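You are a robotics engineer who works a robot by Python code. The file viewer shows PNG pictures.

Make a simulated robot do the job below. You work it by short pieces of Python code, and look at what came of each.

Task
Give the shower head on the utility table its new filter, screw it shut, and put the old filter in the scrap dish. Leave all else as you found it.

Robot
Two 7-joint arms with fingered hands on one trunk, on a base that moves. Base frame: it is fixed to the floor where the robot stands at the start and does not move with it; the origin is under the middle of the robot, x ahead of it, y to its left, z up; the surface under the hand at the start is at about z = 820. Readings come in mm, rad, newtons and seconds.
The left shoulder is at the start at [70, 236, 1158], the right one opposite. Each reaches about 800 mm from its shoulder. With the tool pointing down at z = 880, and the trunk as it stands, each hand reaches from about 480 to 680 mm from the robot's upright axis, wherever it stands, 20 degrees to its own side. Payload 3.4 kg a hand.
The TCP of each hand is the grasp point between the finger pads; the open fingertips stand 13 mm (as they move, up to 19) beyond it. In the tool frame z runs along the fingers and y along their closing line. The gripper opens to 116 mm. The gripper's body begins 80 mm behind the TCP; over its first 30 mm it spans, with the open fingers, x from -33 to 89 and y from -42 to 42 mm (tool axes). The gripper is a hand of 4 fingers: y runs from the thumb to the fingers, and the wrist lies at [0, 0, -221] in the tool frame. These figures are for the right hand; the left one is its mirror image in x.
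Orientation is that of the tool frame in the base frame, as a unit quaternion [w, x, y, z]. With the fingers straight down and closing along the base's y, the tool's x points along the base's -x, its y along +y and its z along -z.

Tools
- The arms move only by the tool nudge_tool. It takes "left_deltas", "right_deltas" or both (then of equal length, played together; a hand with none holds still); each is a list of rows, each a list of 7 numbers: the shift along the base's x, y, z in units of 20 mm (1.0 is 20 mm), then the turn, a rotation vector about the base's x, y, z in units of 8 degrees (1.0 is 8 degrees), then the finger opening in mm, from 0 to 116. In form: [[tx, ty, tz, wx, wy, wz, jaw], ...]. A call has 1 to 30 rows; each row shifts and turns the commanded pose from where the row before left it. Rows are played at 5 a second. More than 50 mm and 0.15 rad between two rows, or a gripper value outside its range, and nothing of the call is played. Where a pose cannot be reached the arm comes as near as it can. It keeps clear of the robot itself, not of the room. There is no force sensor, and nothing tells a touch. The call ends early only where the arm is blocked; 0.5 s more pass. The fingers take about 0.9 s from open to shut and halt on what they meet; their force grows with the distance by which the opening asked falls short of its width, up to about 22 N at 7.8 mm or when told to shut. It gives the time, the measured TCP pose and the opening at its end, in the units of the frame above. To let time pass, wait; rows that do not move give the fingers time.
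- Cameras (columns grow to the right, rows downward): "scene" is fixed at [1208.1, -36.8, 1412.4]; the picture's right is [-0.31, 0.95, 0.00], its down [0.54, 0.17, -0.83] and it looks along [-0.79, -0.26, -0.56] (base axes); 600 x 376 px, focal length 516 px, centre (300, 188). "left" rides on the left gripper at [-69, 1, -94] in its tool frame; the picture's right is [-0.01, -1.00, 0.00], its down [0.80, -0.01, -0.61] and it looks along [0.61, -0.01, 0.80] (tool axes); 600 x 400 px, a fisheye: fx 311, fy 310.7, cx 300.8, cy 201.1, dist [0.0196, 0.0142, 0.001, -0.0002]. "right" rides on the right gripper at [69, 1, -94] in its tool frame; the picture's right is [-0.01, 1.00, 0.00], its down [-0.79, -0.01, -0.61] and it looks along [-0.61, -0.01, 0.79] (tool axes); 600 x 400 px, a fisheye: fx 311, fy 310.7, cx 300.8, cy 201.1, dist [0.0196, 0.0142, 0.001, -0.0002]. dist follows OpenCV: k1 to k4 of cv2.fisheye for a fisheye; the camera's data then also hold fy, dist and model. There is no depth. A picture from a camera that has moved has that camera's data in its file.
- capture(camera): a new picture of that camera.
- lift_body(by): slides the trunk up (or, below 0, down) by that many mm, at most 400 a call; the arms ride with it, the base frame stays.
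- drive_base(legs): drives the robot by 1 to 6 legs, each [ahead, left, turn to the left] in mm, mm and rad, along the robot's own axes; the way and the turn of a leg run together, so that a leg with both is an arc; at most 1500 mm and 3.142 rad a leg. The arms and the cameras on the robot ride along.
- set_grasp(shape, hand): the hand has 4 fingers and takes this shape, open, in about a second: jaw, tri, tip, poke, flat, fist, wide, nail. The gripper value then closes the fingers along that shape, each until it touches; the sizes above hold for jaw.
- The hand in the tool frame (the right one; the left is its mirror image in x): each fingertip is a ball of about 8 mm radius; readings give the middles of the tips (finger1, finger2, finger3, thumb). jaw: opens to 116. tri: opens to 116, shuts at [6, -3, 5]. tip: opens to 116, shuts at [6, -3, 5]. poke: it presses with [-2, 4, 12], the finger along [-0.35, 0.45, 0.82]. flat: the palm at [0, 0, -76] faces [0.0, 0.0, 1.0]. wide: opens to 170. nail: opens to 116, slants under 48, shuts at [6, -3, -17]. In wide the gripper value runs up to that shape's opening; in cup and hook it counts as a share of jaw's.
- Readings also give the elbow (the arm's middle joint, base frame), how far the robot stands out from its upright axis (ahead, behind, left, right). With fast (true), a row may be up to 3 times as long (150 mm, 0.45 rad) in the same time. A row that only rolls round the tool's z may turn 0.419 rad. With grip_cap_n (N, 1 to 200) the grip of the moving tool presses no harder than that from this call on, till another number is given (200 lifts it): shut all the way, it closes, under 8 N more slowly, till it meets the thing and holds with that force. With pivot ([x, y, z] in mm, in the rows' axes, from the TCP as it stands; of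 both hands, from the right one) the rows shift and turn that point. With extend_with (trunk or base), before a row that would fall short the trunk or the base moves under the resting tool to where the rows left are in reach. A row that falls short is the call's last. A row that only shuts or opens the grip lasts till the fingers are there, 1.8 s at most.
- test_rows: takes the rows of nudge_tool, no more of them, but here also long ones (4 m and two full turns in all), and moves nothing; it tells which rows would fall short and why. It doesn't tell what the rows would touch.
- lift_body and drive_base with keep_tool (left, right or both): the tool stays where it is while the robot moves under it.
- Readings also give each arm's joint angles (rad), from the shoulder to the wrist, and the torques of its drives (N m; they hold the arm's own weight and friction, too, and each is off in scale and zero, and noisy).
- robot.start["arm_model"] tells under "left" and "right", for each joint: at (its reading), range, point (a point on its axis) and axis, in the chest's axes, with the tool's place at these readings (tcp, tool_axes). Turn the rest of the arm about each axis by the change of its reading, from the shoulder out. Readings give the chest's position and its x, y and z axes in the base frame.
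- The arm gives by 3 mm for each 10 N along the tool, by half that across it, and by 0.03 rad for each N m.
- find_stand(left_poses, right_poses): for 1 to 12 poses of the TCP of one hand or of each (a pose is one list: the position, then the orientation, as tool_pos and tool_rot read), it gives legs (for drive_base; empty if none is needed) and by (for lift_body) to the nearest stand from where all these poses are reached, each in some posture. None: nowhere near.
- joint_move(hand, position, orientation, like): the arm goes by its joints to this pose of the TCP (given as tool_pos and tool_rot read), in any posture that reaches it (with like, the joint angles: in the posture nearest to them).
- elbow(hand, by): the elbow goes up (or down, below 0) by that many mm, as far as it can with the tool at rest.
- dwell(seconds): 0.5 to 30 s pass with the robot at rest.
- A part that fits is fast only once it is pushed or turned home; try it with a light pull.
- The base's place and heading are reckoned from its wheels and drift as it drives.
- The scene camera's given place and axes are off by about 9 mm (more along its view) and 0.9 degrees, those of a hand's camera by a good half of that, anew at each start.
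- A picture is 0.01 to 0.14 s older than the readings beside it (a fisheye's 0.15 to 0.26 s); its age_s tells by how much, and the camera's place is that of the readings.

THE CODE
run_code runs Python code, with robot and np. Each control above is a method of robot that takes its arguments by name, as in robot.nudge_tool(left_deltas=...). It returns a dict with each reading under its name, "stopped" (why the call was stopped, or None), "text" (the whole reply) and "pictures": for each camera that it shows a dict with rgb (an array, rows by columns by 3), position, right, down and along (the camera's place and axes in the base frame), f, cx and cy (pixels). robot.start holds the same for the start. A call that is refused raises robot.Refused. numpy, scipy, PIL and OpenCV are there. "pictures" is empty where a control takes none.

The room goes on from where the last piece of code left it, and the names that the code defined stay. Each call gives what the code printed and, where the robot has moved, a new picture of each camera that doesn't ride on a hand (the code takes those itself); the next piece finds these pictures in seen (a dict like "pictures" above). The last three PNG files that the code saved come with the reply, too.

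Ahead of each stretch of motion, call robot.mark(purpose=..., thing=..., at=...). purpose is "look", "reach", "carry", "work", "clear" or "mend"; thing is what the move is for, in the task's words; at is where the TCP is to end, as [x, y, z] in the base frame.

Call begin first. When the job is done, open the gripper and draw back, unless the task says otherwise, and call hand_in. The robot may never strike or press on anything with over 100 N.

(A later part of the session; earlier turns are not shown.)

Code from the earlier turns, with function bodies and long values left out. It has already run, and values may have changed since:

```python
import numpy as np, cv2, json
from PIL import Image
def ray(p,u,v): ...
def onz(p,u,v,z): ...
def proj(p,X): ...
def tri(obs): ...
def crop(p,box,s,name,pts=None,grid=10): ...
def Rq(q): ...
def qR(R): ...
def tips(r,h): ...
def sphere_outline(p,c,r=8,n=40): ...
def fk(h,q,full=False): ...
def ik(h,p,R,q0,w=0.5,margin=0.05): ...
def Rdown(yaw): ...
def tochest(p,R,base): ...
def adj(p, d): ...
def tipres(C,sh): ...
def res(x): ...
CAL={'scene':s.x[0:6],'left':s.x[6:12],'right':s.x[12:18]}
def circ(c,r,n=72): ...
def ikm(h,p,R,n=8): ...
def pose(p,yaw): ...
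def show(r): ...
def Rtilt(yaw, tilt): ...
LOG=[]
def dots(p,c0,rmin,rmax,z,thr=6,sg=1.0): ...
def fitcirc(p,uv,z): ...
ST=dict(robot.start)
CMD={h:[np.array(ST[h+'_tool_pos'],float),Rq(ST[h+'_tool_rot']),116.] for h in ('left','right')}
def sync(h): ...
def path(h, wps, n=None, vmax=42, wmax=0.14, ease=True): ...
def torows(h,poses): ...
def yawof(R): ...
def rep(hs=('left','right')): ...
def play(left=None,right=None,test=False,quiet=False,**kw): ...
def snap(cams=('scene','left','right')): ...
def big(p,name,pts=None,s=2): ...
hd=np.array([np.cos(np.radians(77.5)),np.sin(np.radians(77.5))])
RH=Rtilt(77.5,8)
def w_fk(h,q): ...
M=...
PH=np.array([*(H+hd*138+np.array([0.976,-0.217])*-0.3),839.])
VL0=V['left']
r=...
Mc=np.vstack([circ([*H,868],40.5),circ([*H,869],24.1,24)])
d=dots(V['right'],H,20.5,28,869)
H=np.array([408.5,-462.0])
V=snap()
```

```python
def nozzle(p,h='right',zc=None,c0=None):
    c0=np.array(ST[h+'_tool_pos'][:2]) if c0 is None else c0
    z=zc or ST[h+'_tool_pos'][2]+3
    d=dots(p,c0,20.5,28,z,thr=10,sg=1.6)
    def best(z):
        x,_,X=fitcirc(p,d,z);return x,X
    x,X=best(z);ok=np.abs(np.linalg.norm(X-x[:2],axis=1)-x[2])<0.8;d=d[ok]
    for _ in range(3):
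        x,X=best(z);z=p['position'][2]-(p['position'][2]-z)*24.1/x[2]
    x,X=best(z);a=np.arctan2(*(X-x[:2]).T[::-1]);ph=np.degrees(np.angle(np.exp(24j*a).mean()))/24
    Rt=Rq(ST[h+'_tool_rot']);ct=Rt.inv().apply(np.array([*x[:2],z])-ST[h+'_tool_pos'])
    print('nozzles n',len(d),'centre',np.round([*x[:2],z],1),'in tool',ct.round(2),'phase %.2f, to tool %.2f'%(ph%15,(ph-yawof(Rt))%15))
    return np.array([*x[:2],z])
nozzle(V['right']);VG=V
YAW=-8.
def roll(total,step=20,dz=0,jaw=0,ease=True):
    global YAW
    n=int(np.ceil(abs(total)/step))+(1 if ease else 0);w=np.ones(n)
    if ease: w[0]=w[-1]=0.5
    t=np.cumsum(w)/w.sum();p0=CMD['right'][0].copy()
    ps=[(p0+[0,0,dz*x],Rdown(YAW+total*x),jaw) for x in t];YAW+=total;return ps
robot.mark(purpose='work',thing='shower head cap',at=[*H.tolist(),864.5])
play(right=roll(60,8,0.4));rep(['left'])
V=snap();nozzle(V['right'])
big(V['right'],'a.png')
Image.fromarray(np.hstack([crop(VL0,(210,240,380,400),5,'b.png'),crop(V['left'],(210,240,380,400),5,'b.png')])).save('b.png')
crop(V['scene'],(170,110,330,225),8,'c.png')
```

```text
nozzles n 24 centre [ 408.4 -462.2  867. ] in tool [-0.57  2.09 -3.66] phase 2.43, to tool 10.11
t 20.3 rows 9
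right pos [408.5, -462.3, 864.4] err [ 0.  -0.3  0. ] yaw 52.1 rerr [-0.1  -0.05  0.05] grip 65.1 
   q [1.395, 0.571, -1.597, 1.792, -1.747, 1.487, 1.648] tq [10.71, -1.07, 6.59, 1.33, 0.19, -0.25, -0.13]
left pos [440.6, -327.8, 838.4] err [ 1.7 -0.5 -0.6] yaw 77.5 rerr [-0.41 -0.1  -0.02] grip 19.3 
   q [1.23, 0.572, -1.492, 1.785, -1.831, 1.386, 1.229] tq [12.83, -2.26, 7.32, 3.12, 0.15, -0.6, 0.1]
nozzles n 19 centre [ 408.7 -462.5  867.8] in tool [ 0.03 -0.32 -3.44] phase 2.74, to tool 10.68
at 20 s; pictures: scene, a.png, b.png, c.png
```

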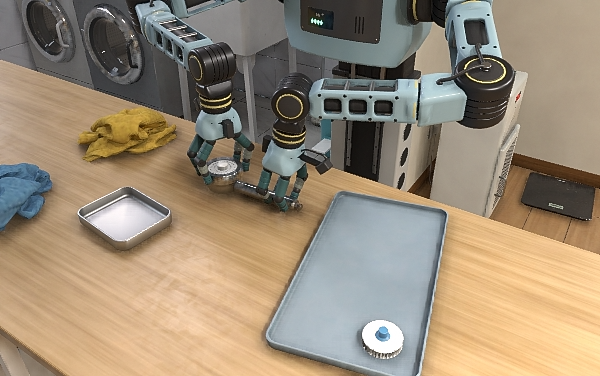

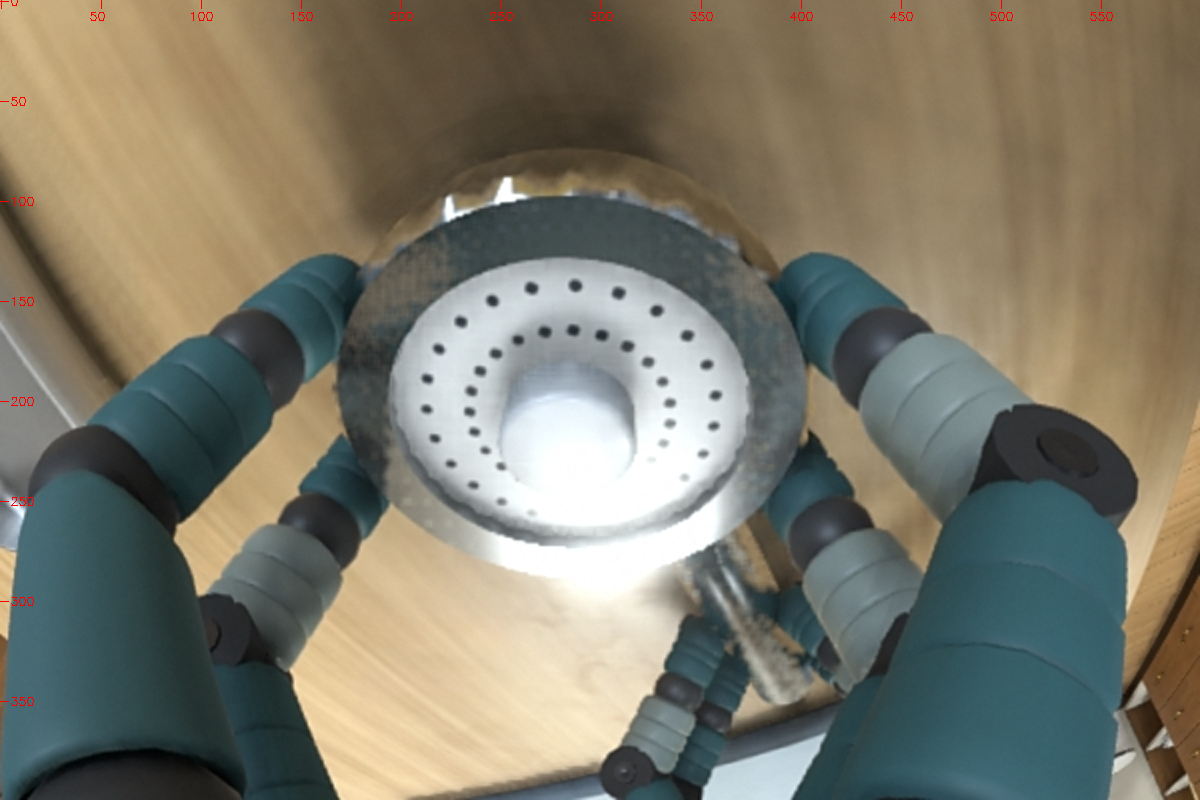

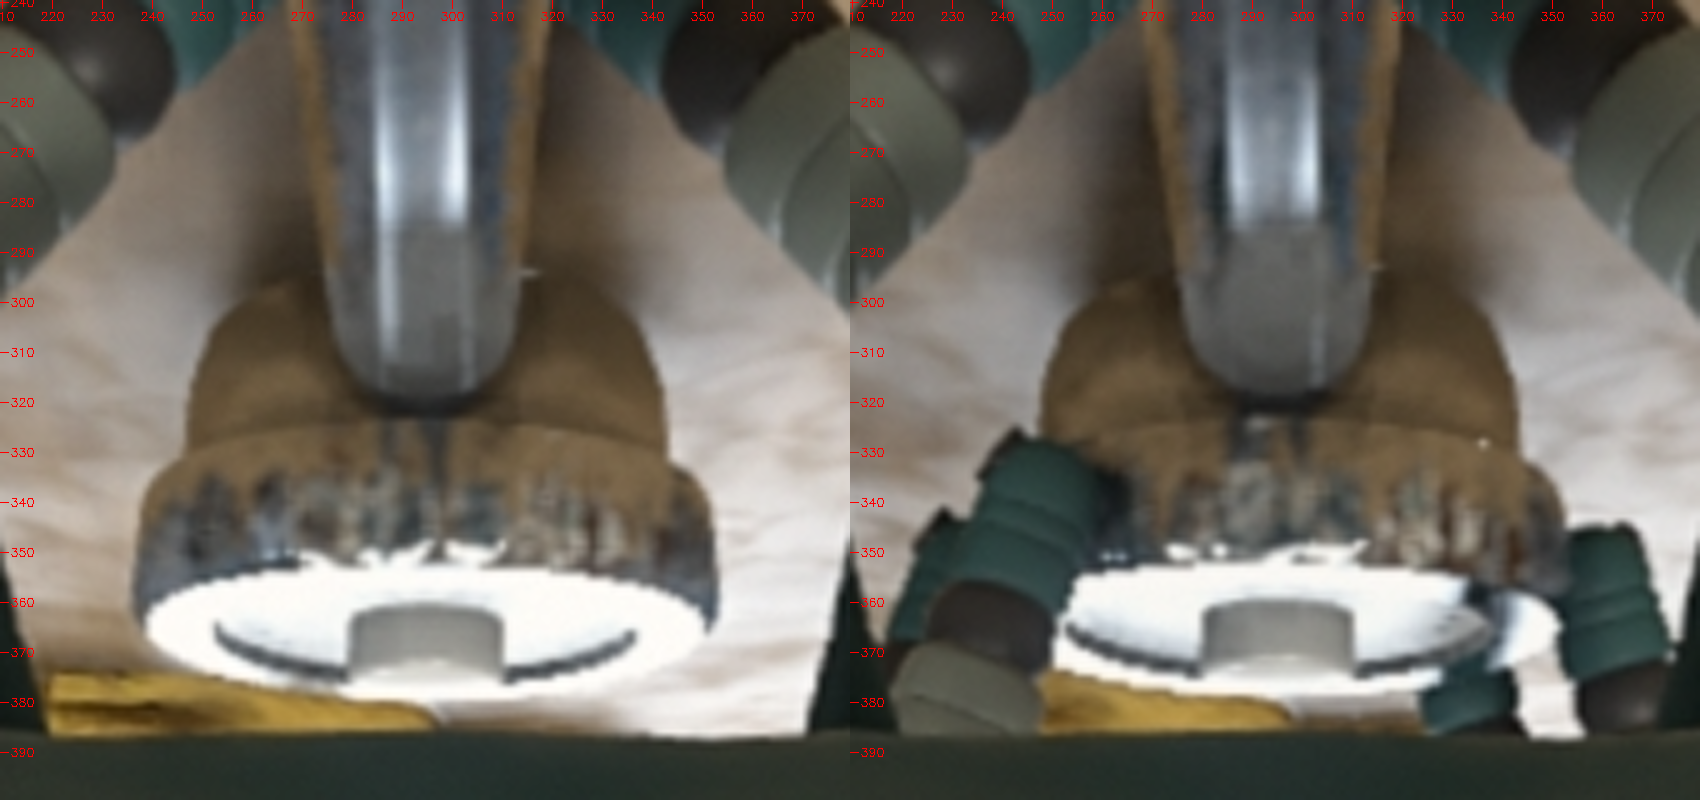

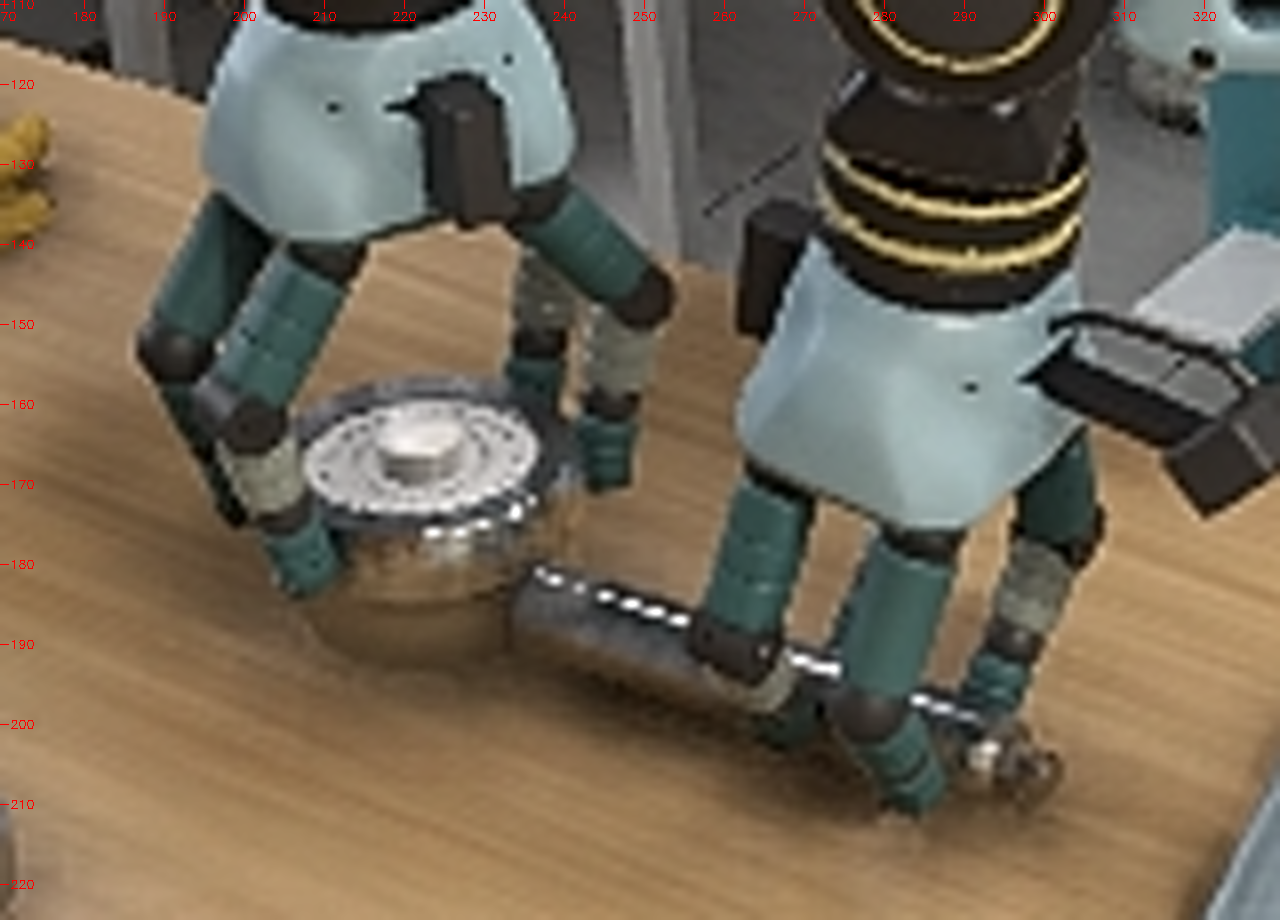

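```python
y0=YAW;ps=roll(247.5,18,0);YAW=y0
play(right=ps,test=True)
for c,p,s_ in LOG:
    if c!='scene':
        Rt=Rq(s_[c+'_tool_rot']);print(c,Rt.inv().apply(p['position']-s_[c+'_tool_pos']).round(1),Rt.inv().apply(p['along']).round(4),Rt.inv().apply(p['right']).round(4)) if c+'_tool_rot' in s_ else None
```

```text
15 every row is in reach
right fingertips at the last pose, as now bent (base frame): [[435.0, -425.0, 859.0], [454.0, -458.0, 859.0], [381.0, -499.0, 859.0], [363.0, -466.0, 860.0]]
Traceback (most recent call last):
  File "code21", line 6, in <module>
    Rt=Rq(s_[c+'_tool_rot']);print(c,Rt.inv().apply(p['position']-s_[c+'_tool_pos']).round(1),Rt.inv().apply(p['along']).round(4),Rt.inv().apply(p['right']).round(4)) if c+'_tool_rot' in s_ else None
          ~~^^^^^^^^^^^^^^^
KeyError: 'left_tool_rot'
at 20 s; pictures: scene
```

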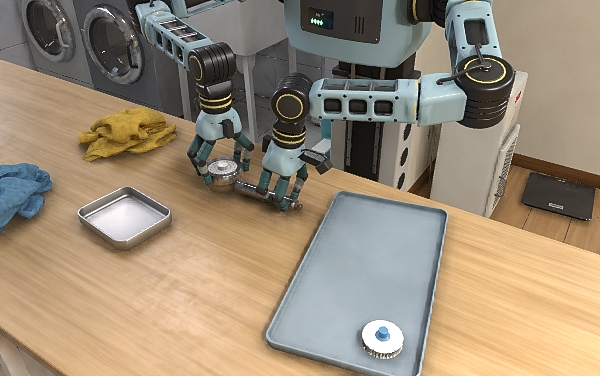

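```python
for c,p,s_ in LOG[3:]:
    if c!='scene':
        Rt=Rq(s_[c+'_tool_rot']);print(c,Rt.inv().apply(p['position']-s_[c+'_tool_pos']).round(1),Rt.inv().apply(p['along']).round(4),Rt.inv().apply(p['right']).round(4))
def turn(total,dz=0,step=18,jaw=0):
    # first and last rows are slow and carry the rise; the rows between only roll
    global YAW
    sgn=np.sign(total);n=int(np.ceil((abs(total)-14)/step));d=[7]+[(abs(total)-14)/n]*n+[7];z=[dz/2]+[0]*n+[dz/2]
    p=CMD['right'][0].copy();ps=[]
    for a,b_ in zip(d,z):
        YAW+=sgn*a;p=p+[0,0,b_];ps.append((p,Rdown(YAW),jaw))
    return ps
play(right=turn(112.5,0.8));rep(['left'])
V=snap();nozzle(V['right'])
big(V['right'],'a.png')
Image.fromarray(np.hstack([crop(VL0,(210,240,380,400),5,'b.png'),crop(V['left'],(210,240,380,400),5,'b.png')])).save('b.png')
```

```text
left [-70.2   0.3 -94.4] [ 0.6093 -0.0057  0.7928] [-9.8e-03 -1.0e+00  4.0e-04]
left [-68.5   2.3 -95. ] [ 0.6056 -0.0048  0.7958] [-9.e-03 -1.e+00  7.e-04]
left [-69.9   0.5 -96.1] [ 0.607  -0.0051  0.7947] [-7.7e-03 -1.0e+00 -7.0e-04]
right [ 68.5  -0.3 -95.4] [-0.6066 -0.0069  0.795 ] [-0.0092  1.      0.0017]
left [-70.    0.5 -96.1] [ 0.6077 -0.006   0.7941] [-0.0071 -1.     -0.0022]
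right [ 68.2   2.6 -93.8] [-0.6078 -0.0057  0.7941] [-0.0079  0.9999  0.001 ]
left [-70.    0.4 -96.1] [ 0.6075 -0.005   0.7943] [-7.1000e-03 -1.0001e+00 -9.0000e-04]
right [ 68.5   0.  -93.8] [-0.6064 -0.0047  0.7952] [-0.0092  0.9999 -0.0011]
t 22.6 rows 8
right pos [407.5, -462.1, 864.7] err [-1.  -0.1 -0.5] yaw 164.5 rerr [ 0.26  0.2  -0.01] grip 65.1 
   q [1.473, 0.569, -1.669, 1.794, -1.684, 1.442, -0.309] tq [10.42, -0.55, 6.79, 1.46, 0.42, -0.37, -0.13]
left pos [440.6, -327.8, 838.6] err [ 1.7 -0.5 -0.4] yaw 77.3 rerr [-0.5  -0.18 -0.18] grip 18.8 
   q [1.237, 0.576, -1.487, 1.792, -1.822, 1.395, 1.23] tq [12.68, -2.81, 7.43, 2.58, 0.08, -0.58, 0.18]
nozzles n 23 centre [ 409.8 -462.4  866.3] in tool [ 2.23 -0.36 -1.58] phase 2.25, to tool 2.77
at 23 s; pictures: scene, a.png, b.png
```

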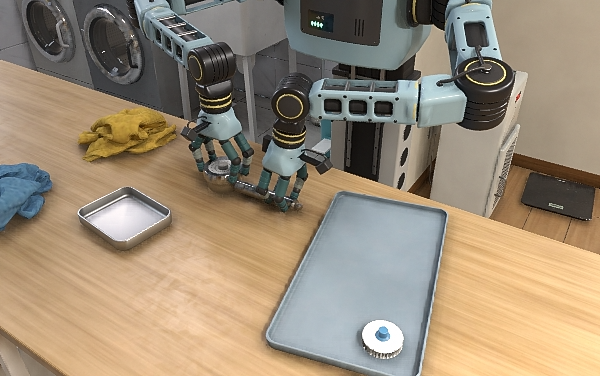

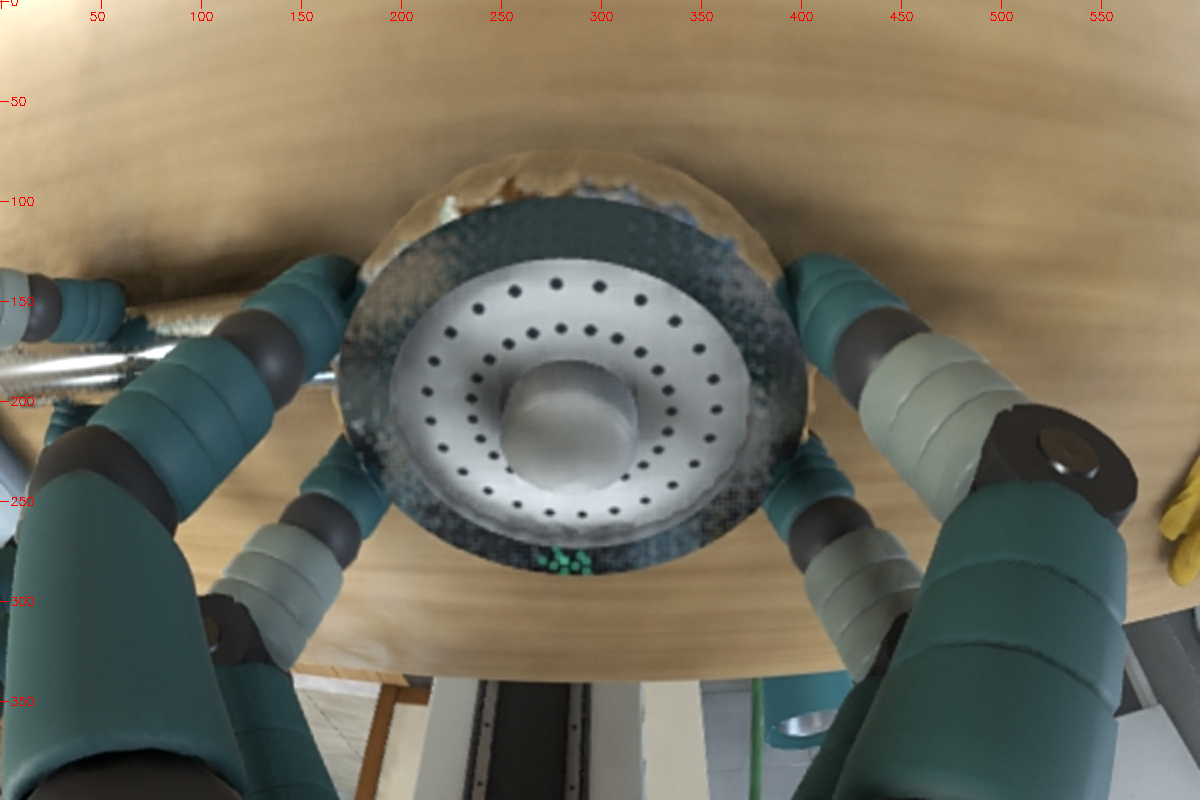

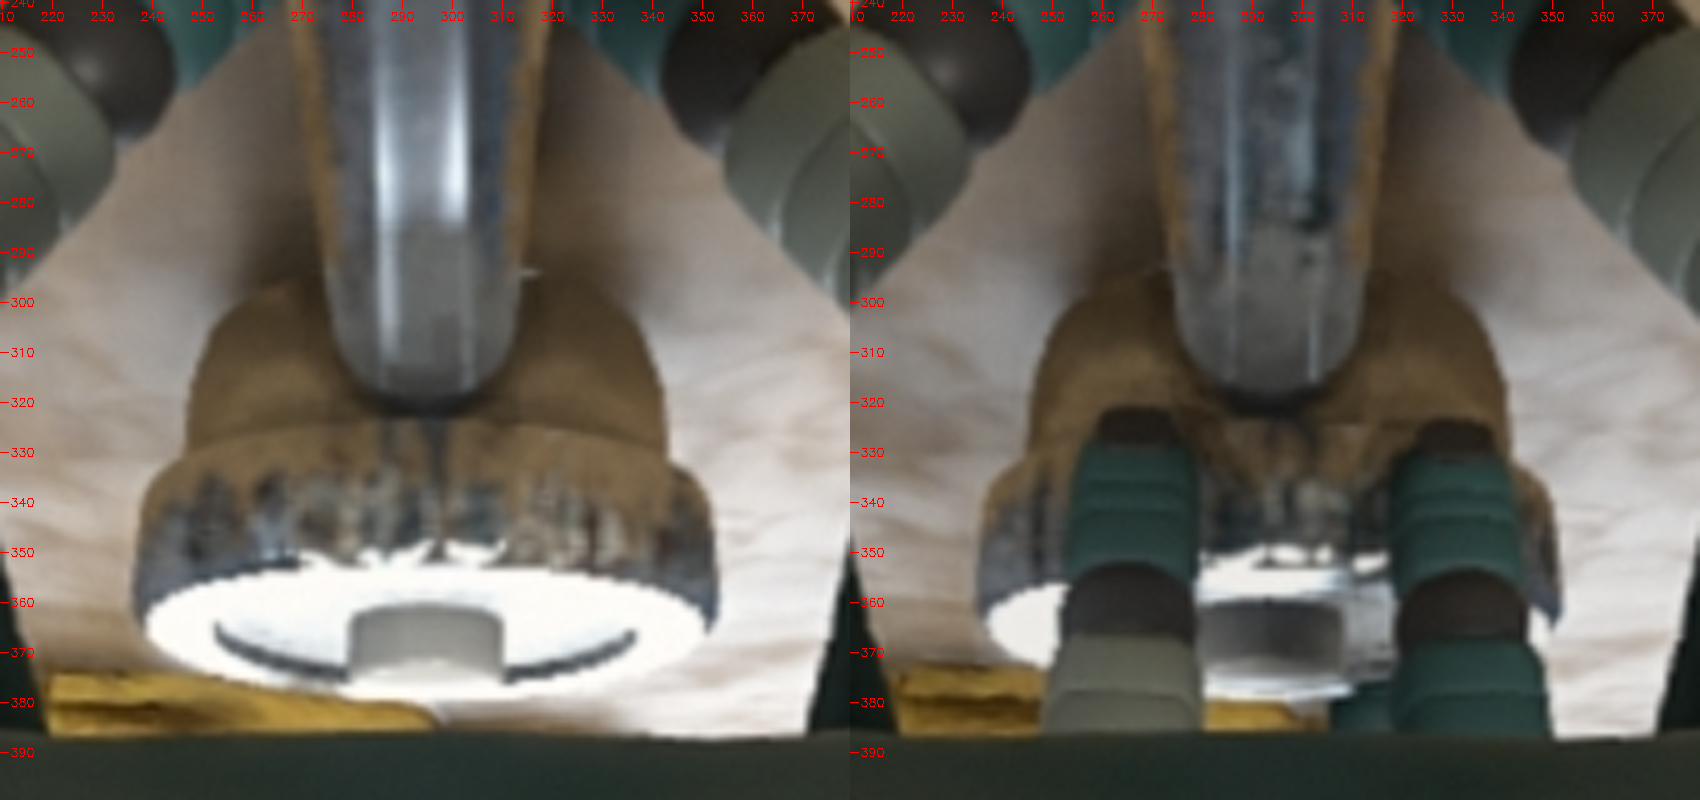

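```python
CAMT={'right':(np.array([68.6,0.7,-94.2]),np.array([-0.6068,-0.006,0.7948]),np.array([-0.0087,1,0.0])),'left':(np.array([-69.3,1.0,-94.8]),np.array([0.607,-0.0055,0.7946]),np.array([-0.0088,-1,0.0]))}
def toolcam(h,p):
    q=dict(p);q['position'],q['along'],q['right']=CAMT[h];q['down']=np.cross(q['along'],q['right']);return adj(q,CAL[h])
def face_in_tool(p,h='right',z0=-3,c0=(0,0),thr=10,sg=1.6):
    t=toolcam(h,p);F=np.diag([-1,1,-1.])
    for k in('position','right','down','along'): t[k]=F@t[k]
    z=-z0;d=dots(t,np.array(c0),20.5,28,z,thr=thr,sg=sg)
    x,_,X=fitcirc(t,d,z);d=d[np.abs(np.linalg.norm(X-x[:2],axis=1)-x[2])<0.8]
    for _ in range(3):
        x,_,X=fitcirc(t,d,z);z=t['position'][2]-(t['position'][2]-z)*24.1/x[2]
    x,_,X=fitcirc(t,d,z);return F@np.array([*x[:2],z]),len(d)
VA=V
play(right=turn(135,1.0));rep(['left'])
V=snap();nozzle(V['right'])
for c,p,s_ in LOG[-12:]:
    if c=='right': print(face_in_tool(p))
big(V['right'],'a.png')
Image.fromarray(np.hstack([crop(VL0,(210,240,380,400),5,'b.png'),crop(V['left'],(210,240,380,400),5,'b.png')])).save('b.png')
```

```text
t 25.0 rows 9
right pos [407.8, -460.9, 864.8] err [-0.7  1.1 -1.4] yaw -60.4 rerr [0.31 0.08 0.09] grip 65.0 
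   q [1.511, 0.565, -1.719, 1.796, -1.662, 1.403, -2.66] tq [10.82, -0.44, 6.5, 0.42, 0.12, 0.05, -0.06]
left pos [440.6, -328.3, 838.7] err [ 1.7 -1.  -0.3] yaw 77.3 rerr [-0.49 -0.02 -0.19] grip 18.6 
   q [1.232, 0.574, -1.489, 1.787, -1.827, 1.388, 1.23] tq [12.13, -1.32, 6.32, 2.34, -0.07, 0.09, 0.08]
nozzles n 24 centre [ 408.6 -460.   867.9] in tool [ 0.39  1.18 -3.09] phase 2.19, to tool 2.60
(array([-0.05850041,  0.18125852, -3.98512258]), 24)
(array([ 0.13973273,  0.24709365, -3.86254851]), 19)
(array([ 0.04366544,  0.4329163 , -3.15236951]), 24)
(array([ 0.00269293,  0.38820126, -2.47221469]), 24)
at 25 s; pictures: scene, a.png, b.png
```

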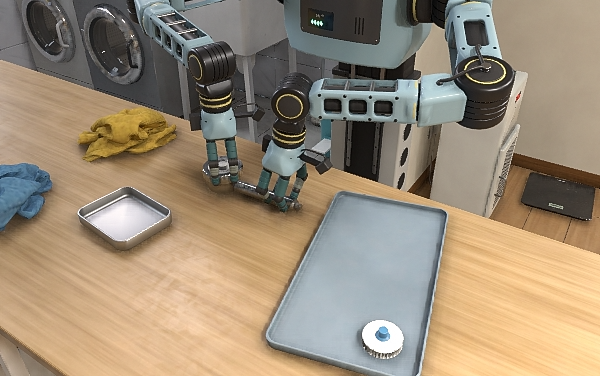

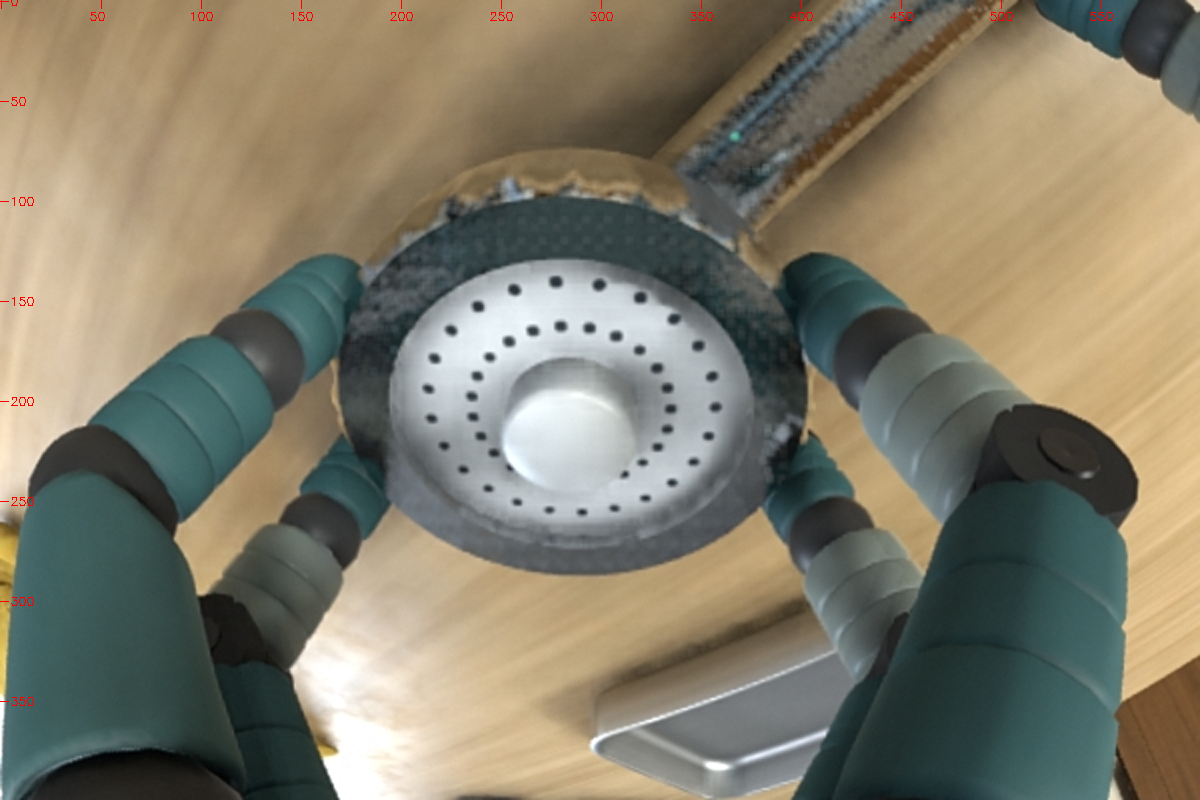

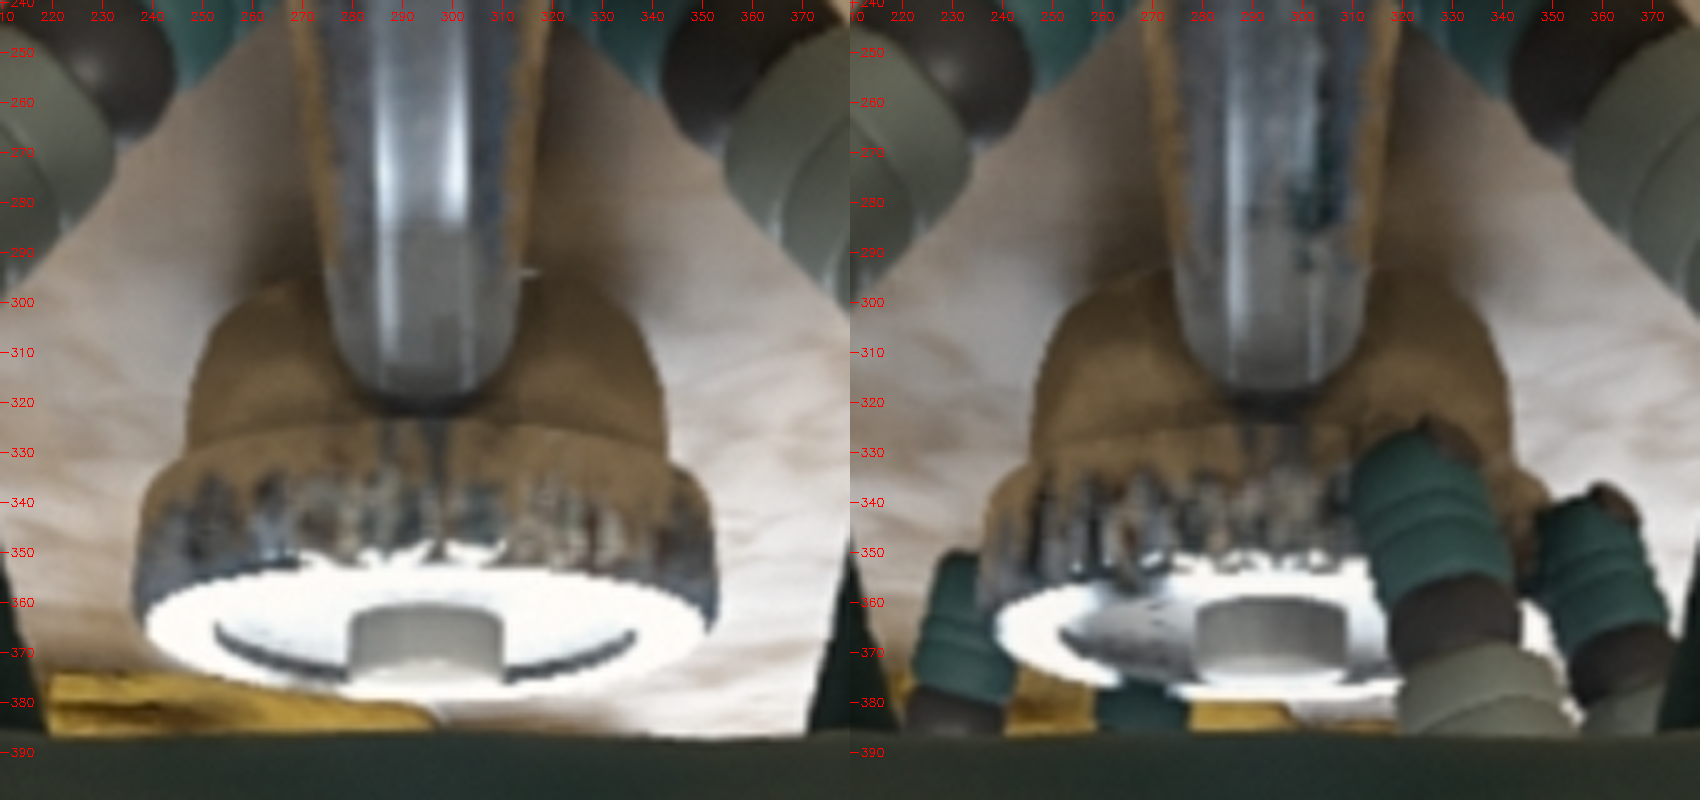

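```python
p=CMD['right'][0].copy()
play(right=[(p+[0,0,1.5],Rdown(YAW),0),(p+[0,0,3.2],Rdown(YAW),0)]);rep(['left'])
V=snap(('left','right'));print(face_in_tool(V['right']))
Image.fromarray(np.hstack([crop(VL0,(210,240,380,400),5,'b.png'),crop(V['left'],(210,240,380,400),5,'b.png')])).save('b.png')
```

```text
t 26.1 rows 2
right pos [407.8, -461.6, 867.6] err [-0.7  0.4 -1.8] yaw -60.6 rerr [ 0.12  0.2  -0.07] grip 65.0 
   q [1.515, 0.564, -1.716, 1.796, -1.656, 1.41, -2.66] tq [12.35, 0.38, 7.01, -0.03, -0.11, 0.34, -0.08]
left pos [440.6, -327.4, 839.8] err [ 1.7 -0.1  0.8] yaw 77.3 rerr [-0.74 -0.07 -0.18] grip 18.6 
   q [1.234, 0.574, -1.489, 1.789, -1.826, 1.388, 1.23] tq [11.08, -0.47, 5.38, 1.35, -0.13, 0.45, 0.02]
(array([ 0.14572196,  0.42903806, -2.48445778]), 24)
at 26 s; pictures: scene, b.png
```

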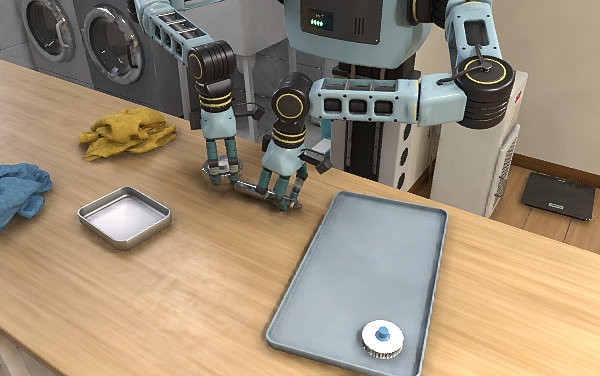

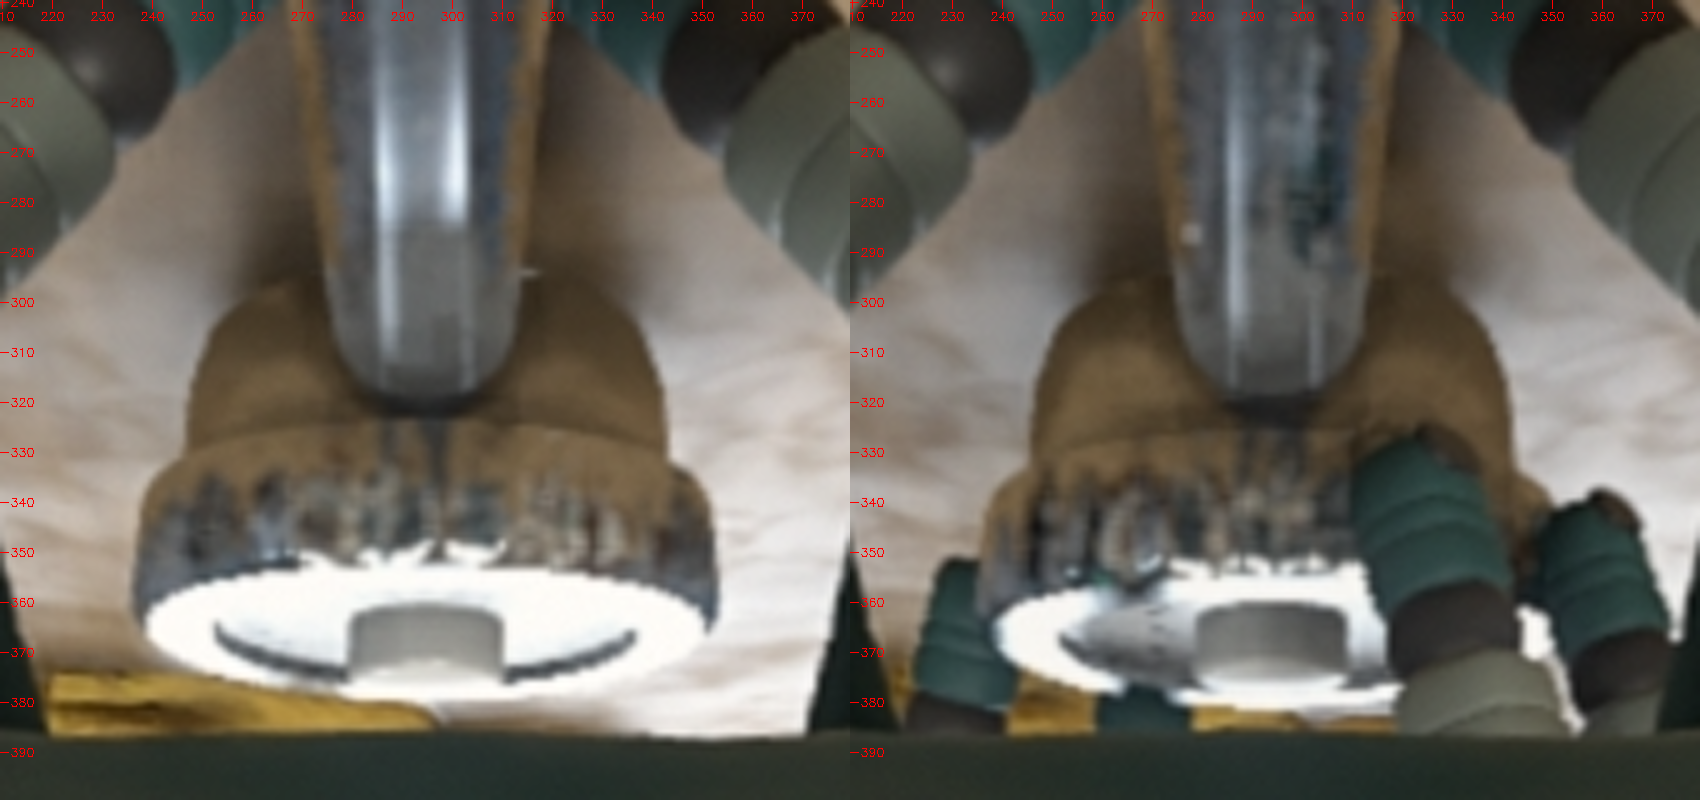

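```python
TOT=307.5
p=np.array([*H,865.8])
play(right=[(p,Rdown(YAW),0),(p,Rdown(YAW),90)],quiet=True)
play(right=turn(-(YAW+12),0,step=23,jaw=90),quiet=True)
play(right=[(p,Rdown(YAW),0)])
V=snap(('left','right'));print(face_in_tool(V['right']))
play(right=turn(160,2.2));rep(['left']);TOT+=160
V=snap(('left','right'));print(face_in_tool(V['right']),TOT)
big(V['right'],'a.png')
Image.fromarray(np.hstack([crop(VL0,(210,240,380,400),5,'b.png'),crop(V['left'],(210,240,380,400),5,'b.png')])).save('b.png')
```

```text
t 32.5 rows 1
right pos [408.4, -461.9, 866.0] err [-0.1  0.1  0.2] yaw -11.8 rerr [ 0.11 -0.01  0.18] grip 65.5 
   q [1.382, 0.574, -1.566, 1.801, -1.749, 1.511, 2.761] tq [10.77, -0.54, 6.89, 1.66, 0.18, -0.43, -0.04]
(array([ 0.09971248,  1.03720374, -2.81306523]), 24)
t 35.3 rows 11
right pos [408.5, -461.2, 867.5] err [ 0.   0.8 -0.5] yaw 148.2 rerr [-0.05  0.25  0.2 ] grip 65.2 
   q [1.478, 0.567, -1.674, 1.794, -1.682, 1.44, -0.023] tq [11.79, 0.52, 6.58, 0.51, -0.16, 0.44, -0.12]
left pos [441.3, -327.8, 839.3] err [ 2.4 -0.5  0.3] yaw 77.5 rerr [-0.74 -0.06 -0.02] grip 18.6 
   q [1.236, 0.576, -1.487, 1.791, -1.824, 1.389, 1.23] tq [11.54, -1.03, 6.07, 2.36, -0.17, 0.25, 0.07]
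(array([ 0.4618462 ,  1.290049  , -2.17096736]), 24) 467.5
at 35 s; pictures: scene, a.png, b.png
```

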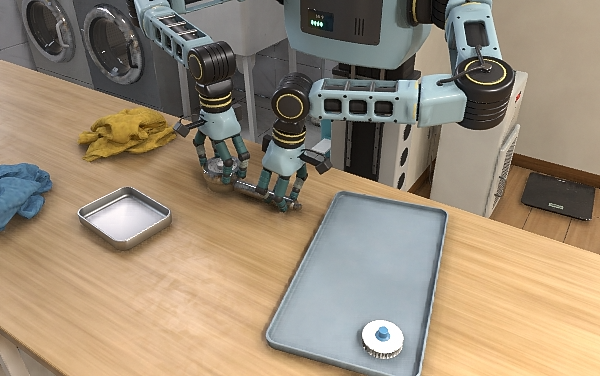

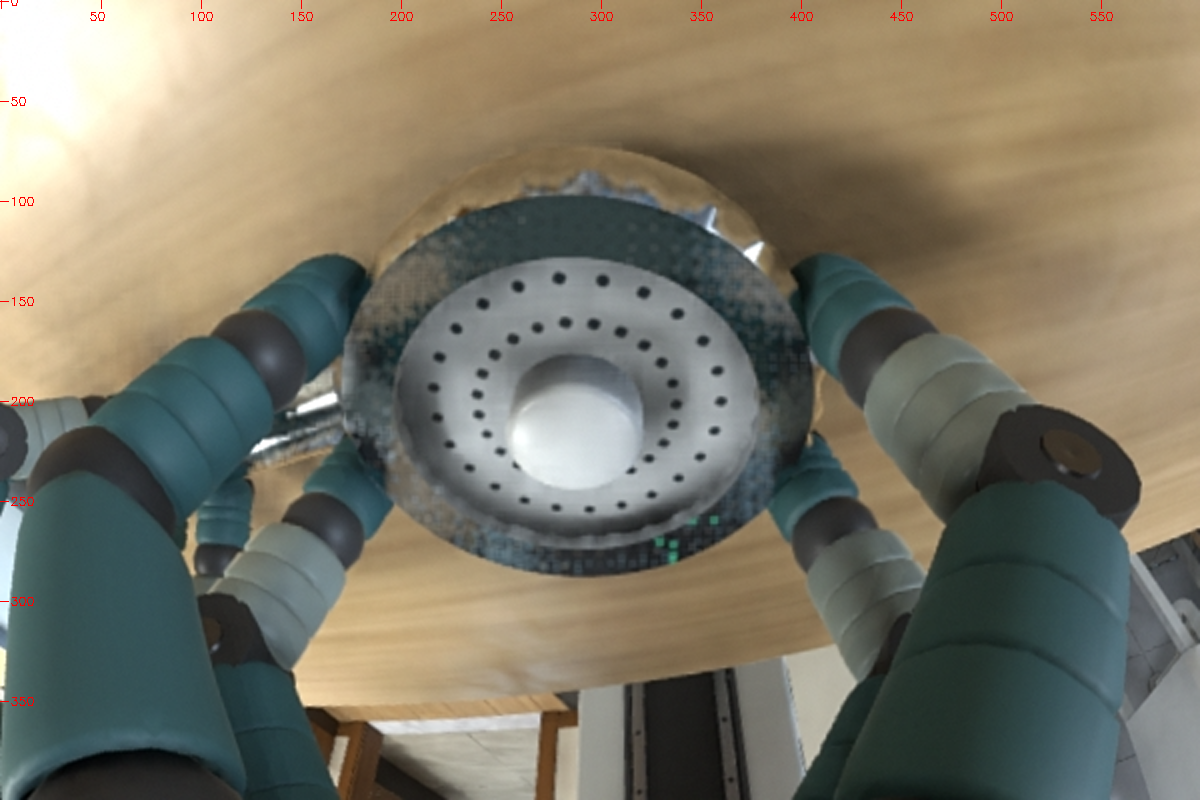

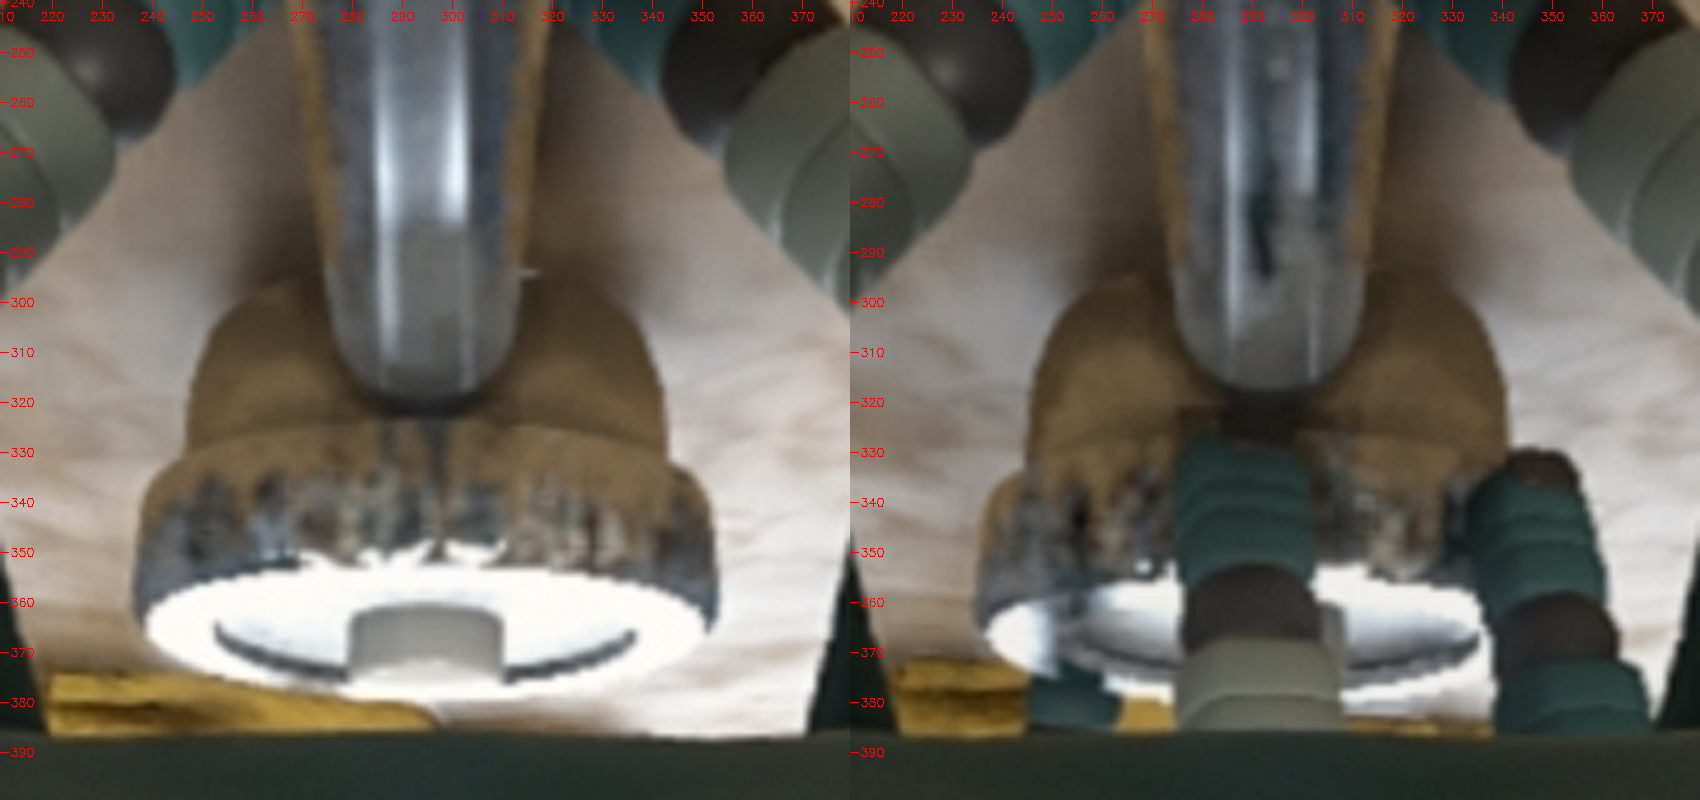

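```python
play(right=turn(160,1.6));rep(['left']);TOT+=160
V=snap(('left','right'));print(face_in_tool(V['right']),TOT)
big(V['right'],'a.png')
Image.fromarray(np.hstack([crop(VL0,(210,240,380,400),5,'b.png'),crop(V['left'],(210,240,380,400),5,'b.png')])).save('b.png')
```

```text
t 38.2 rows 11
right pos [407.4, -461.2, 868.5] err [-1.1  0.8 -1.1] yaw -52.1 rerr [-0.    0.26 -0.05] grip 64.7 
   q [1.517, 0.564, -1.721, 1.798, -1.656, 1.408, -2.808] tq [12.29, -1.26, 7.95, 0.98, 0.11, -0.29, -0.09]
left pos [441.8, -326.5, 840.0] err [2.9 0.8 1. ] yaw 77.6 rerr [-0.73 -0.05  0.14] grip 18.6 
   q [1.232, 0.578, -1.489, 1.791, -1.827, 1.384, 1.23] tq [11.52, -2.11, 6.03, 2.87, 0.12, -0.17, 0.04]
(array([ 0.1627003,  1.5065467, -1.1507489]), 24) 627.5
at 38 s; pictures: scene, a.png, b.png
```

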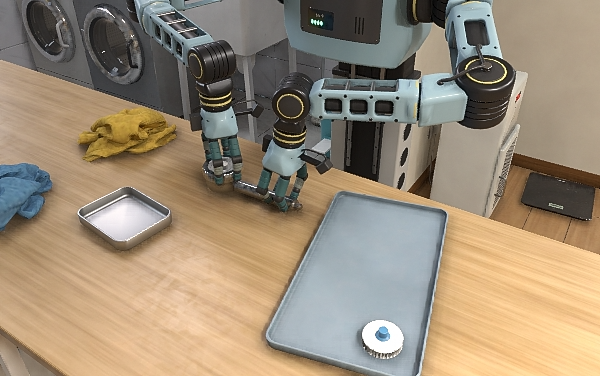

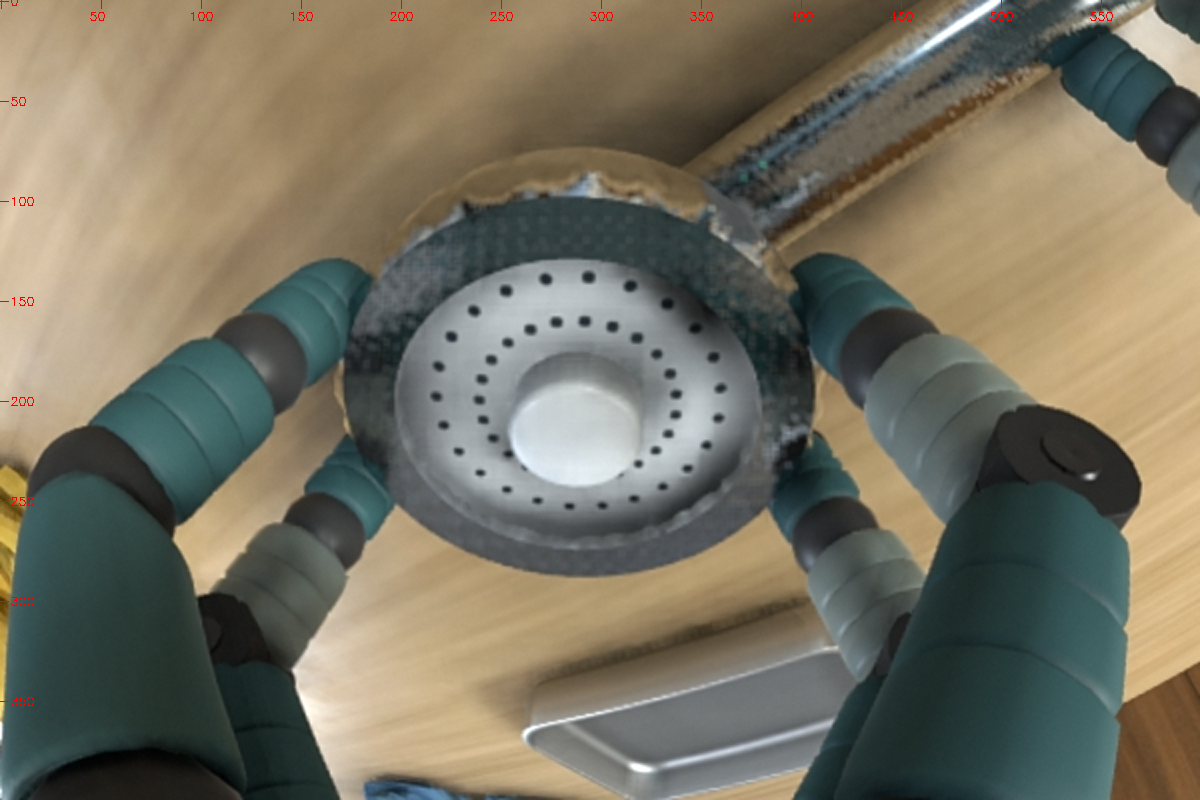

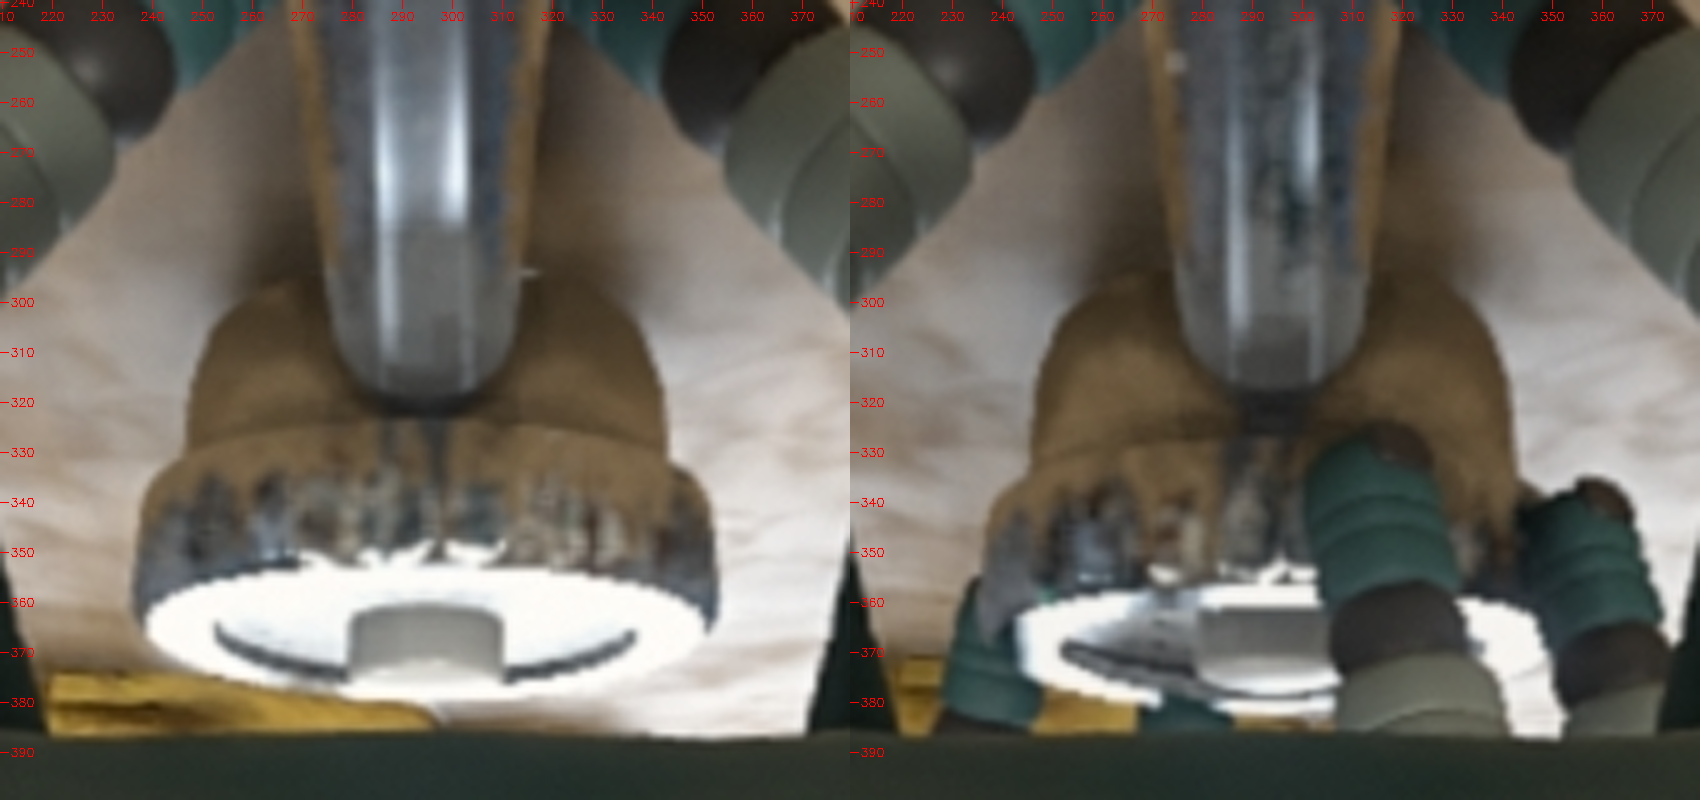

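```python
p=np.array([*H,867.2])
play(right=[(p,Rdown(YAW),0),(p,Rdown(YAW),90)],quiet=True)
play(right=turn(-(YAW+12),0,step=23,jaw=90),quiet=True)
play(right=[(p,Rdown(YAW),0)])
V=snap(('left','right'));print(face_in_tool(V['right']))
play(right=turn(130,2.8));rep(['left']);TOT+=130
V=snap(('left','right'));print(face_in_tool(V['right']),TOT)
big(V['right'],'a.png')
Image.fromarray(np.hstack([crop(VL0,(210,240,380,400),5,'b.png'),crop(V['left'],(210,240,380,400),5,'b.png')])).save('b.png')
```

```text
t 45.3 rows 1
right pos [408.6, -461.5, 867.7] err [0.1 0.5 0.5] yaw -11.8 rerr [-0.1   0.13  0.18] grip 65.7 
   q [1.382, 0.571, -1.562, 1.798, -1.747, 1.517, 2.763] tq [10.66, -0.09, 6.65, 1.19, 0.16, -0.25, -0.11]
(array([-0.20777973,  0.29805937, -0.86554327]), 24)
t 47.7 rows 9
right pos [408.2, -462.3, 869.9] err [-0.3 -0.3 -0.1] yaw 118.0 rerr [-0.14  0.22 -0.01] grip 64.7 
   q [1.461, 0.569, -1.641, 1.798, -1.691, 1.47, 0.503] tq [10.65, -1.19, 6.38, 1.26, 0.26, -0.34, -0.12]
left pos [441.6, -326.3, 839.5] err [2.7 1.  0.5] yaw 77.4 rerr [-0.67 -0.16 -0.11] grip 17.8 
   q [1.251, 0.578, -1.503, 1.792, -1.813, 1.381, 1.234] tq [11.99, -2.42, 7.15, 2.3, 0.18, -0.42, 0.03]
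(array([ 3.1449959 ,  0.52209624, -5.01923929]), 7) 757.5
at 48 s; pictures: scene, a.png, b.png
```

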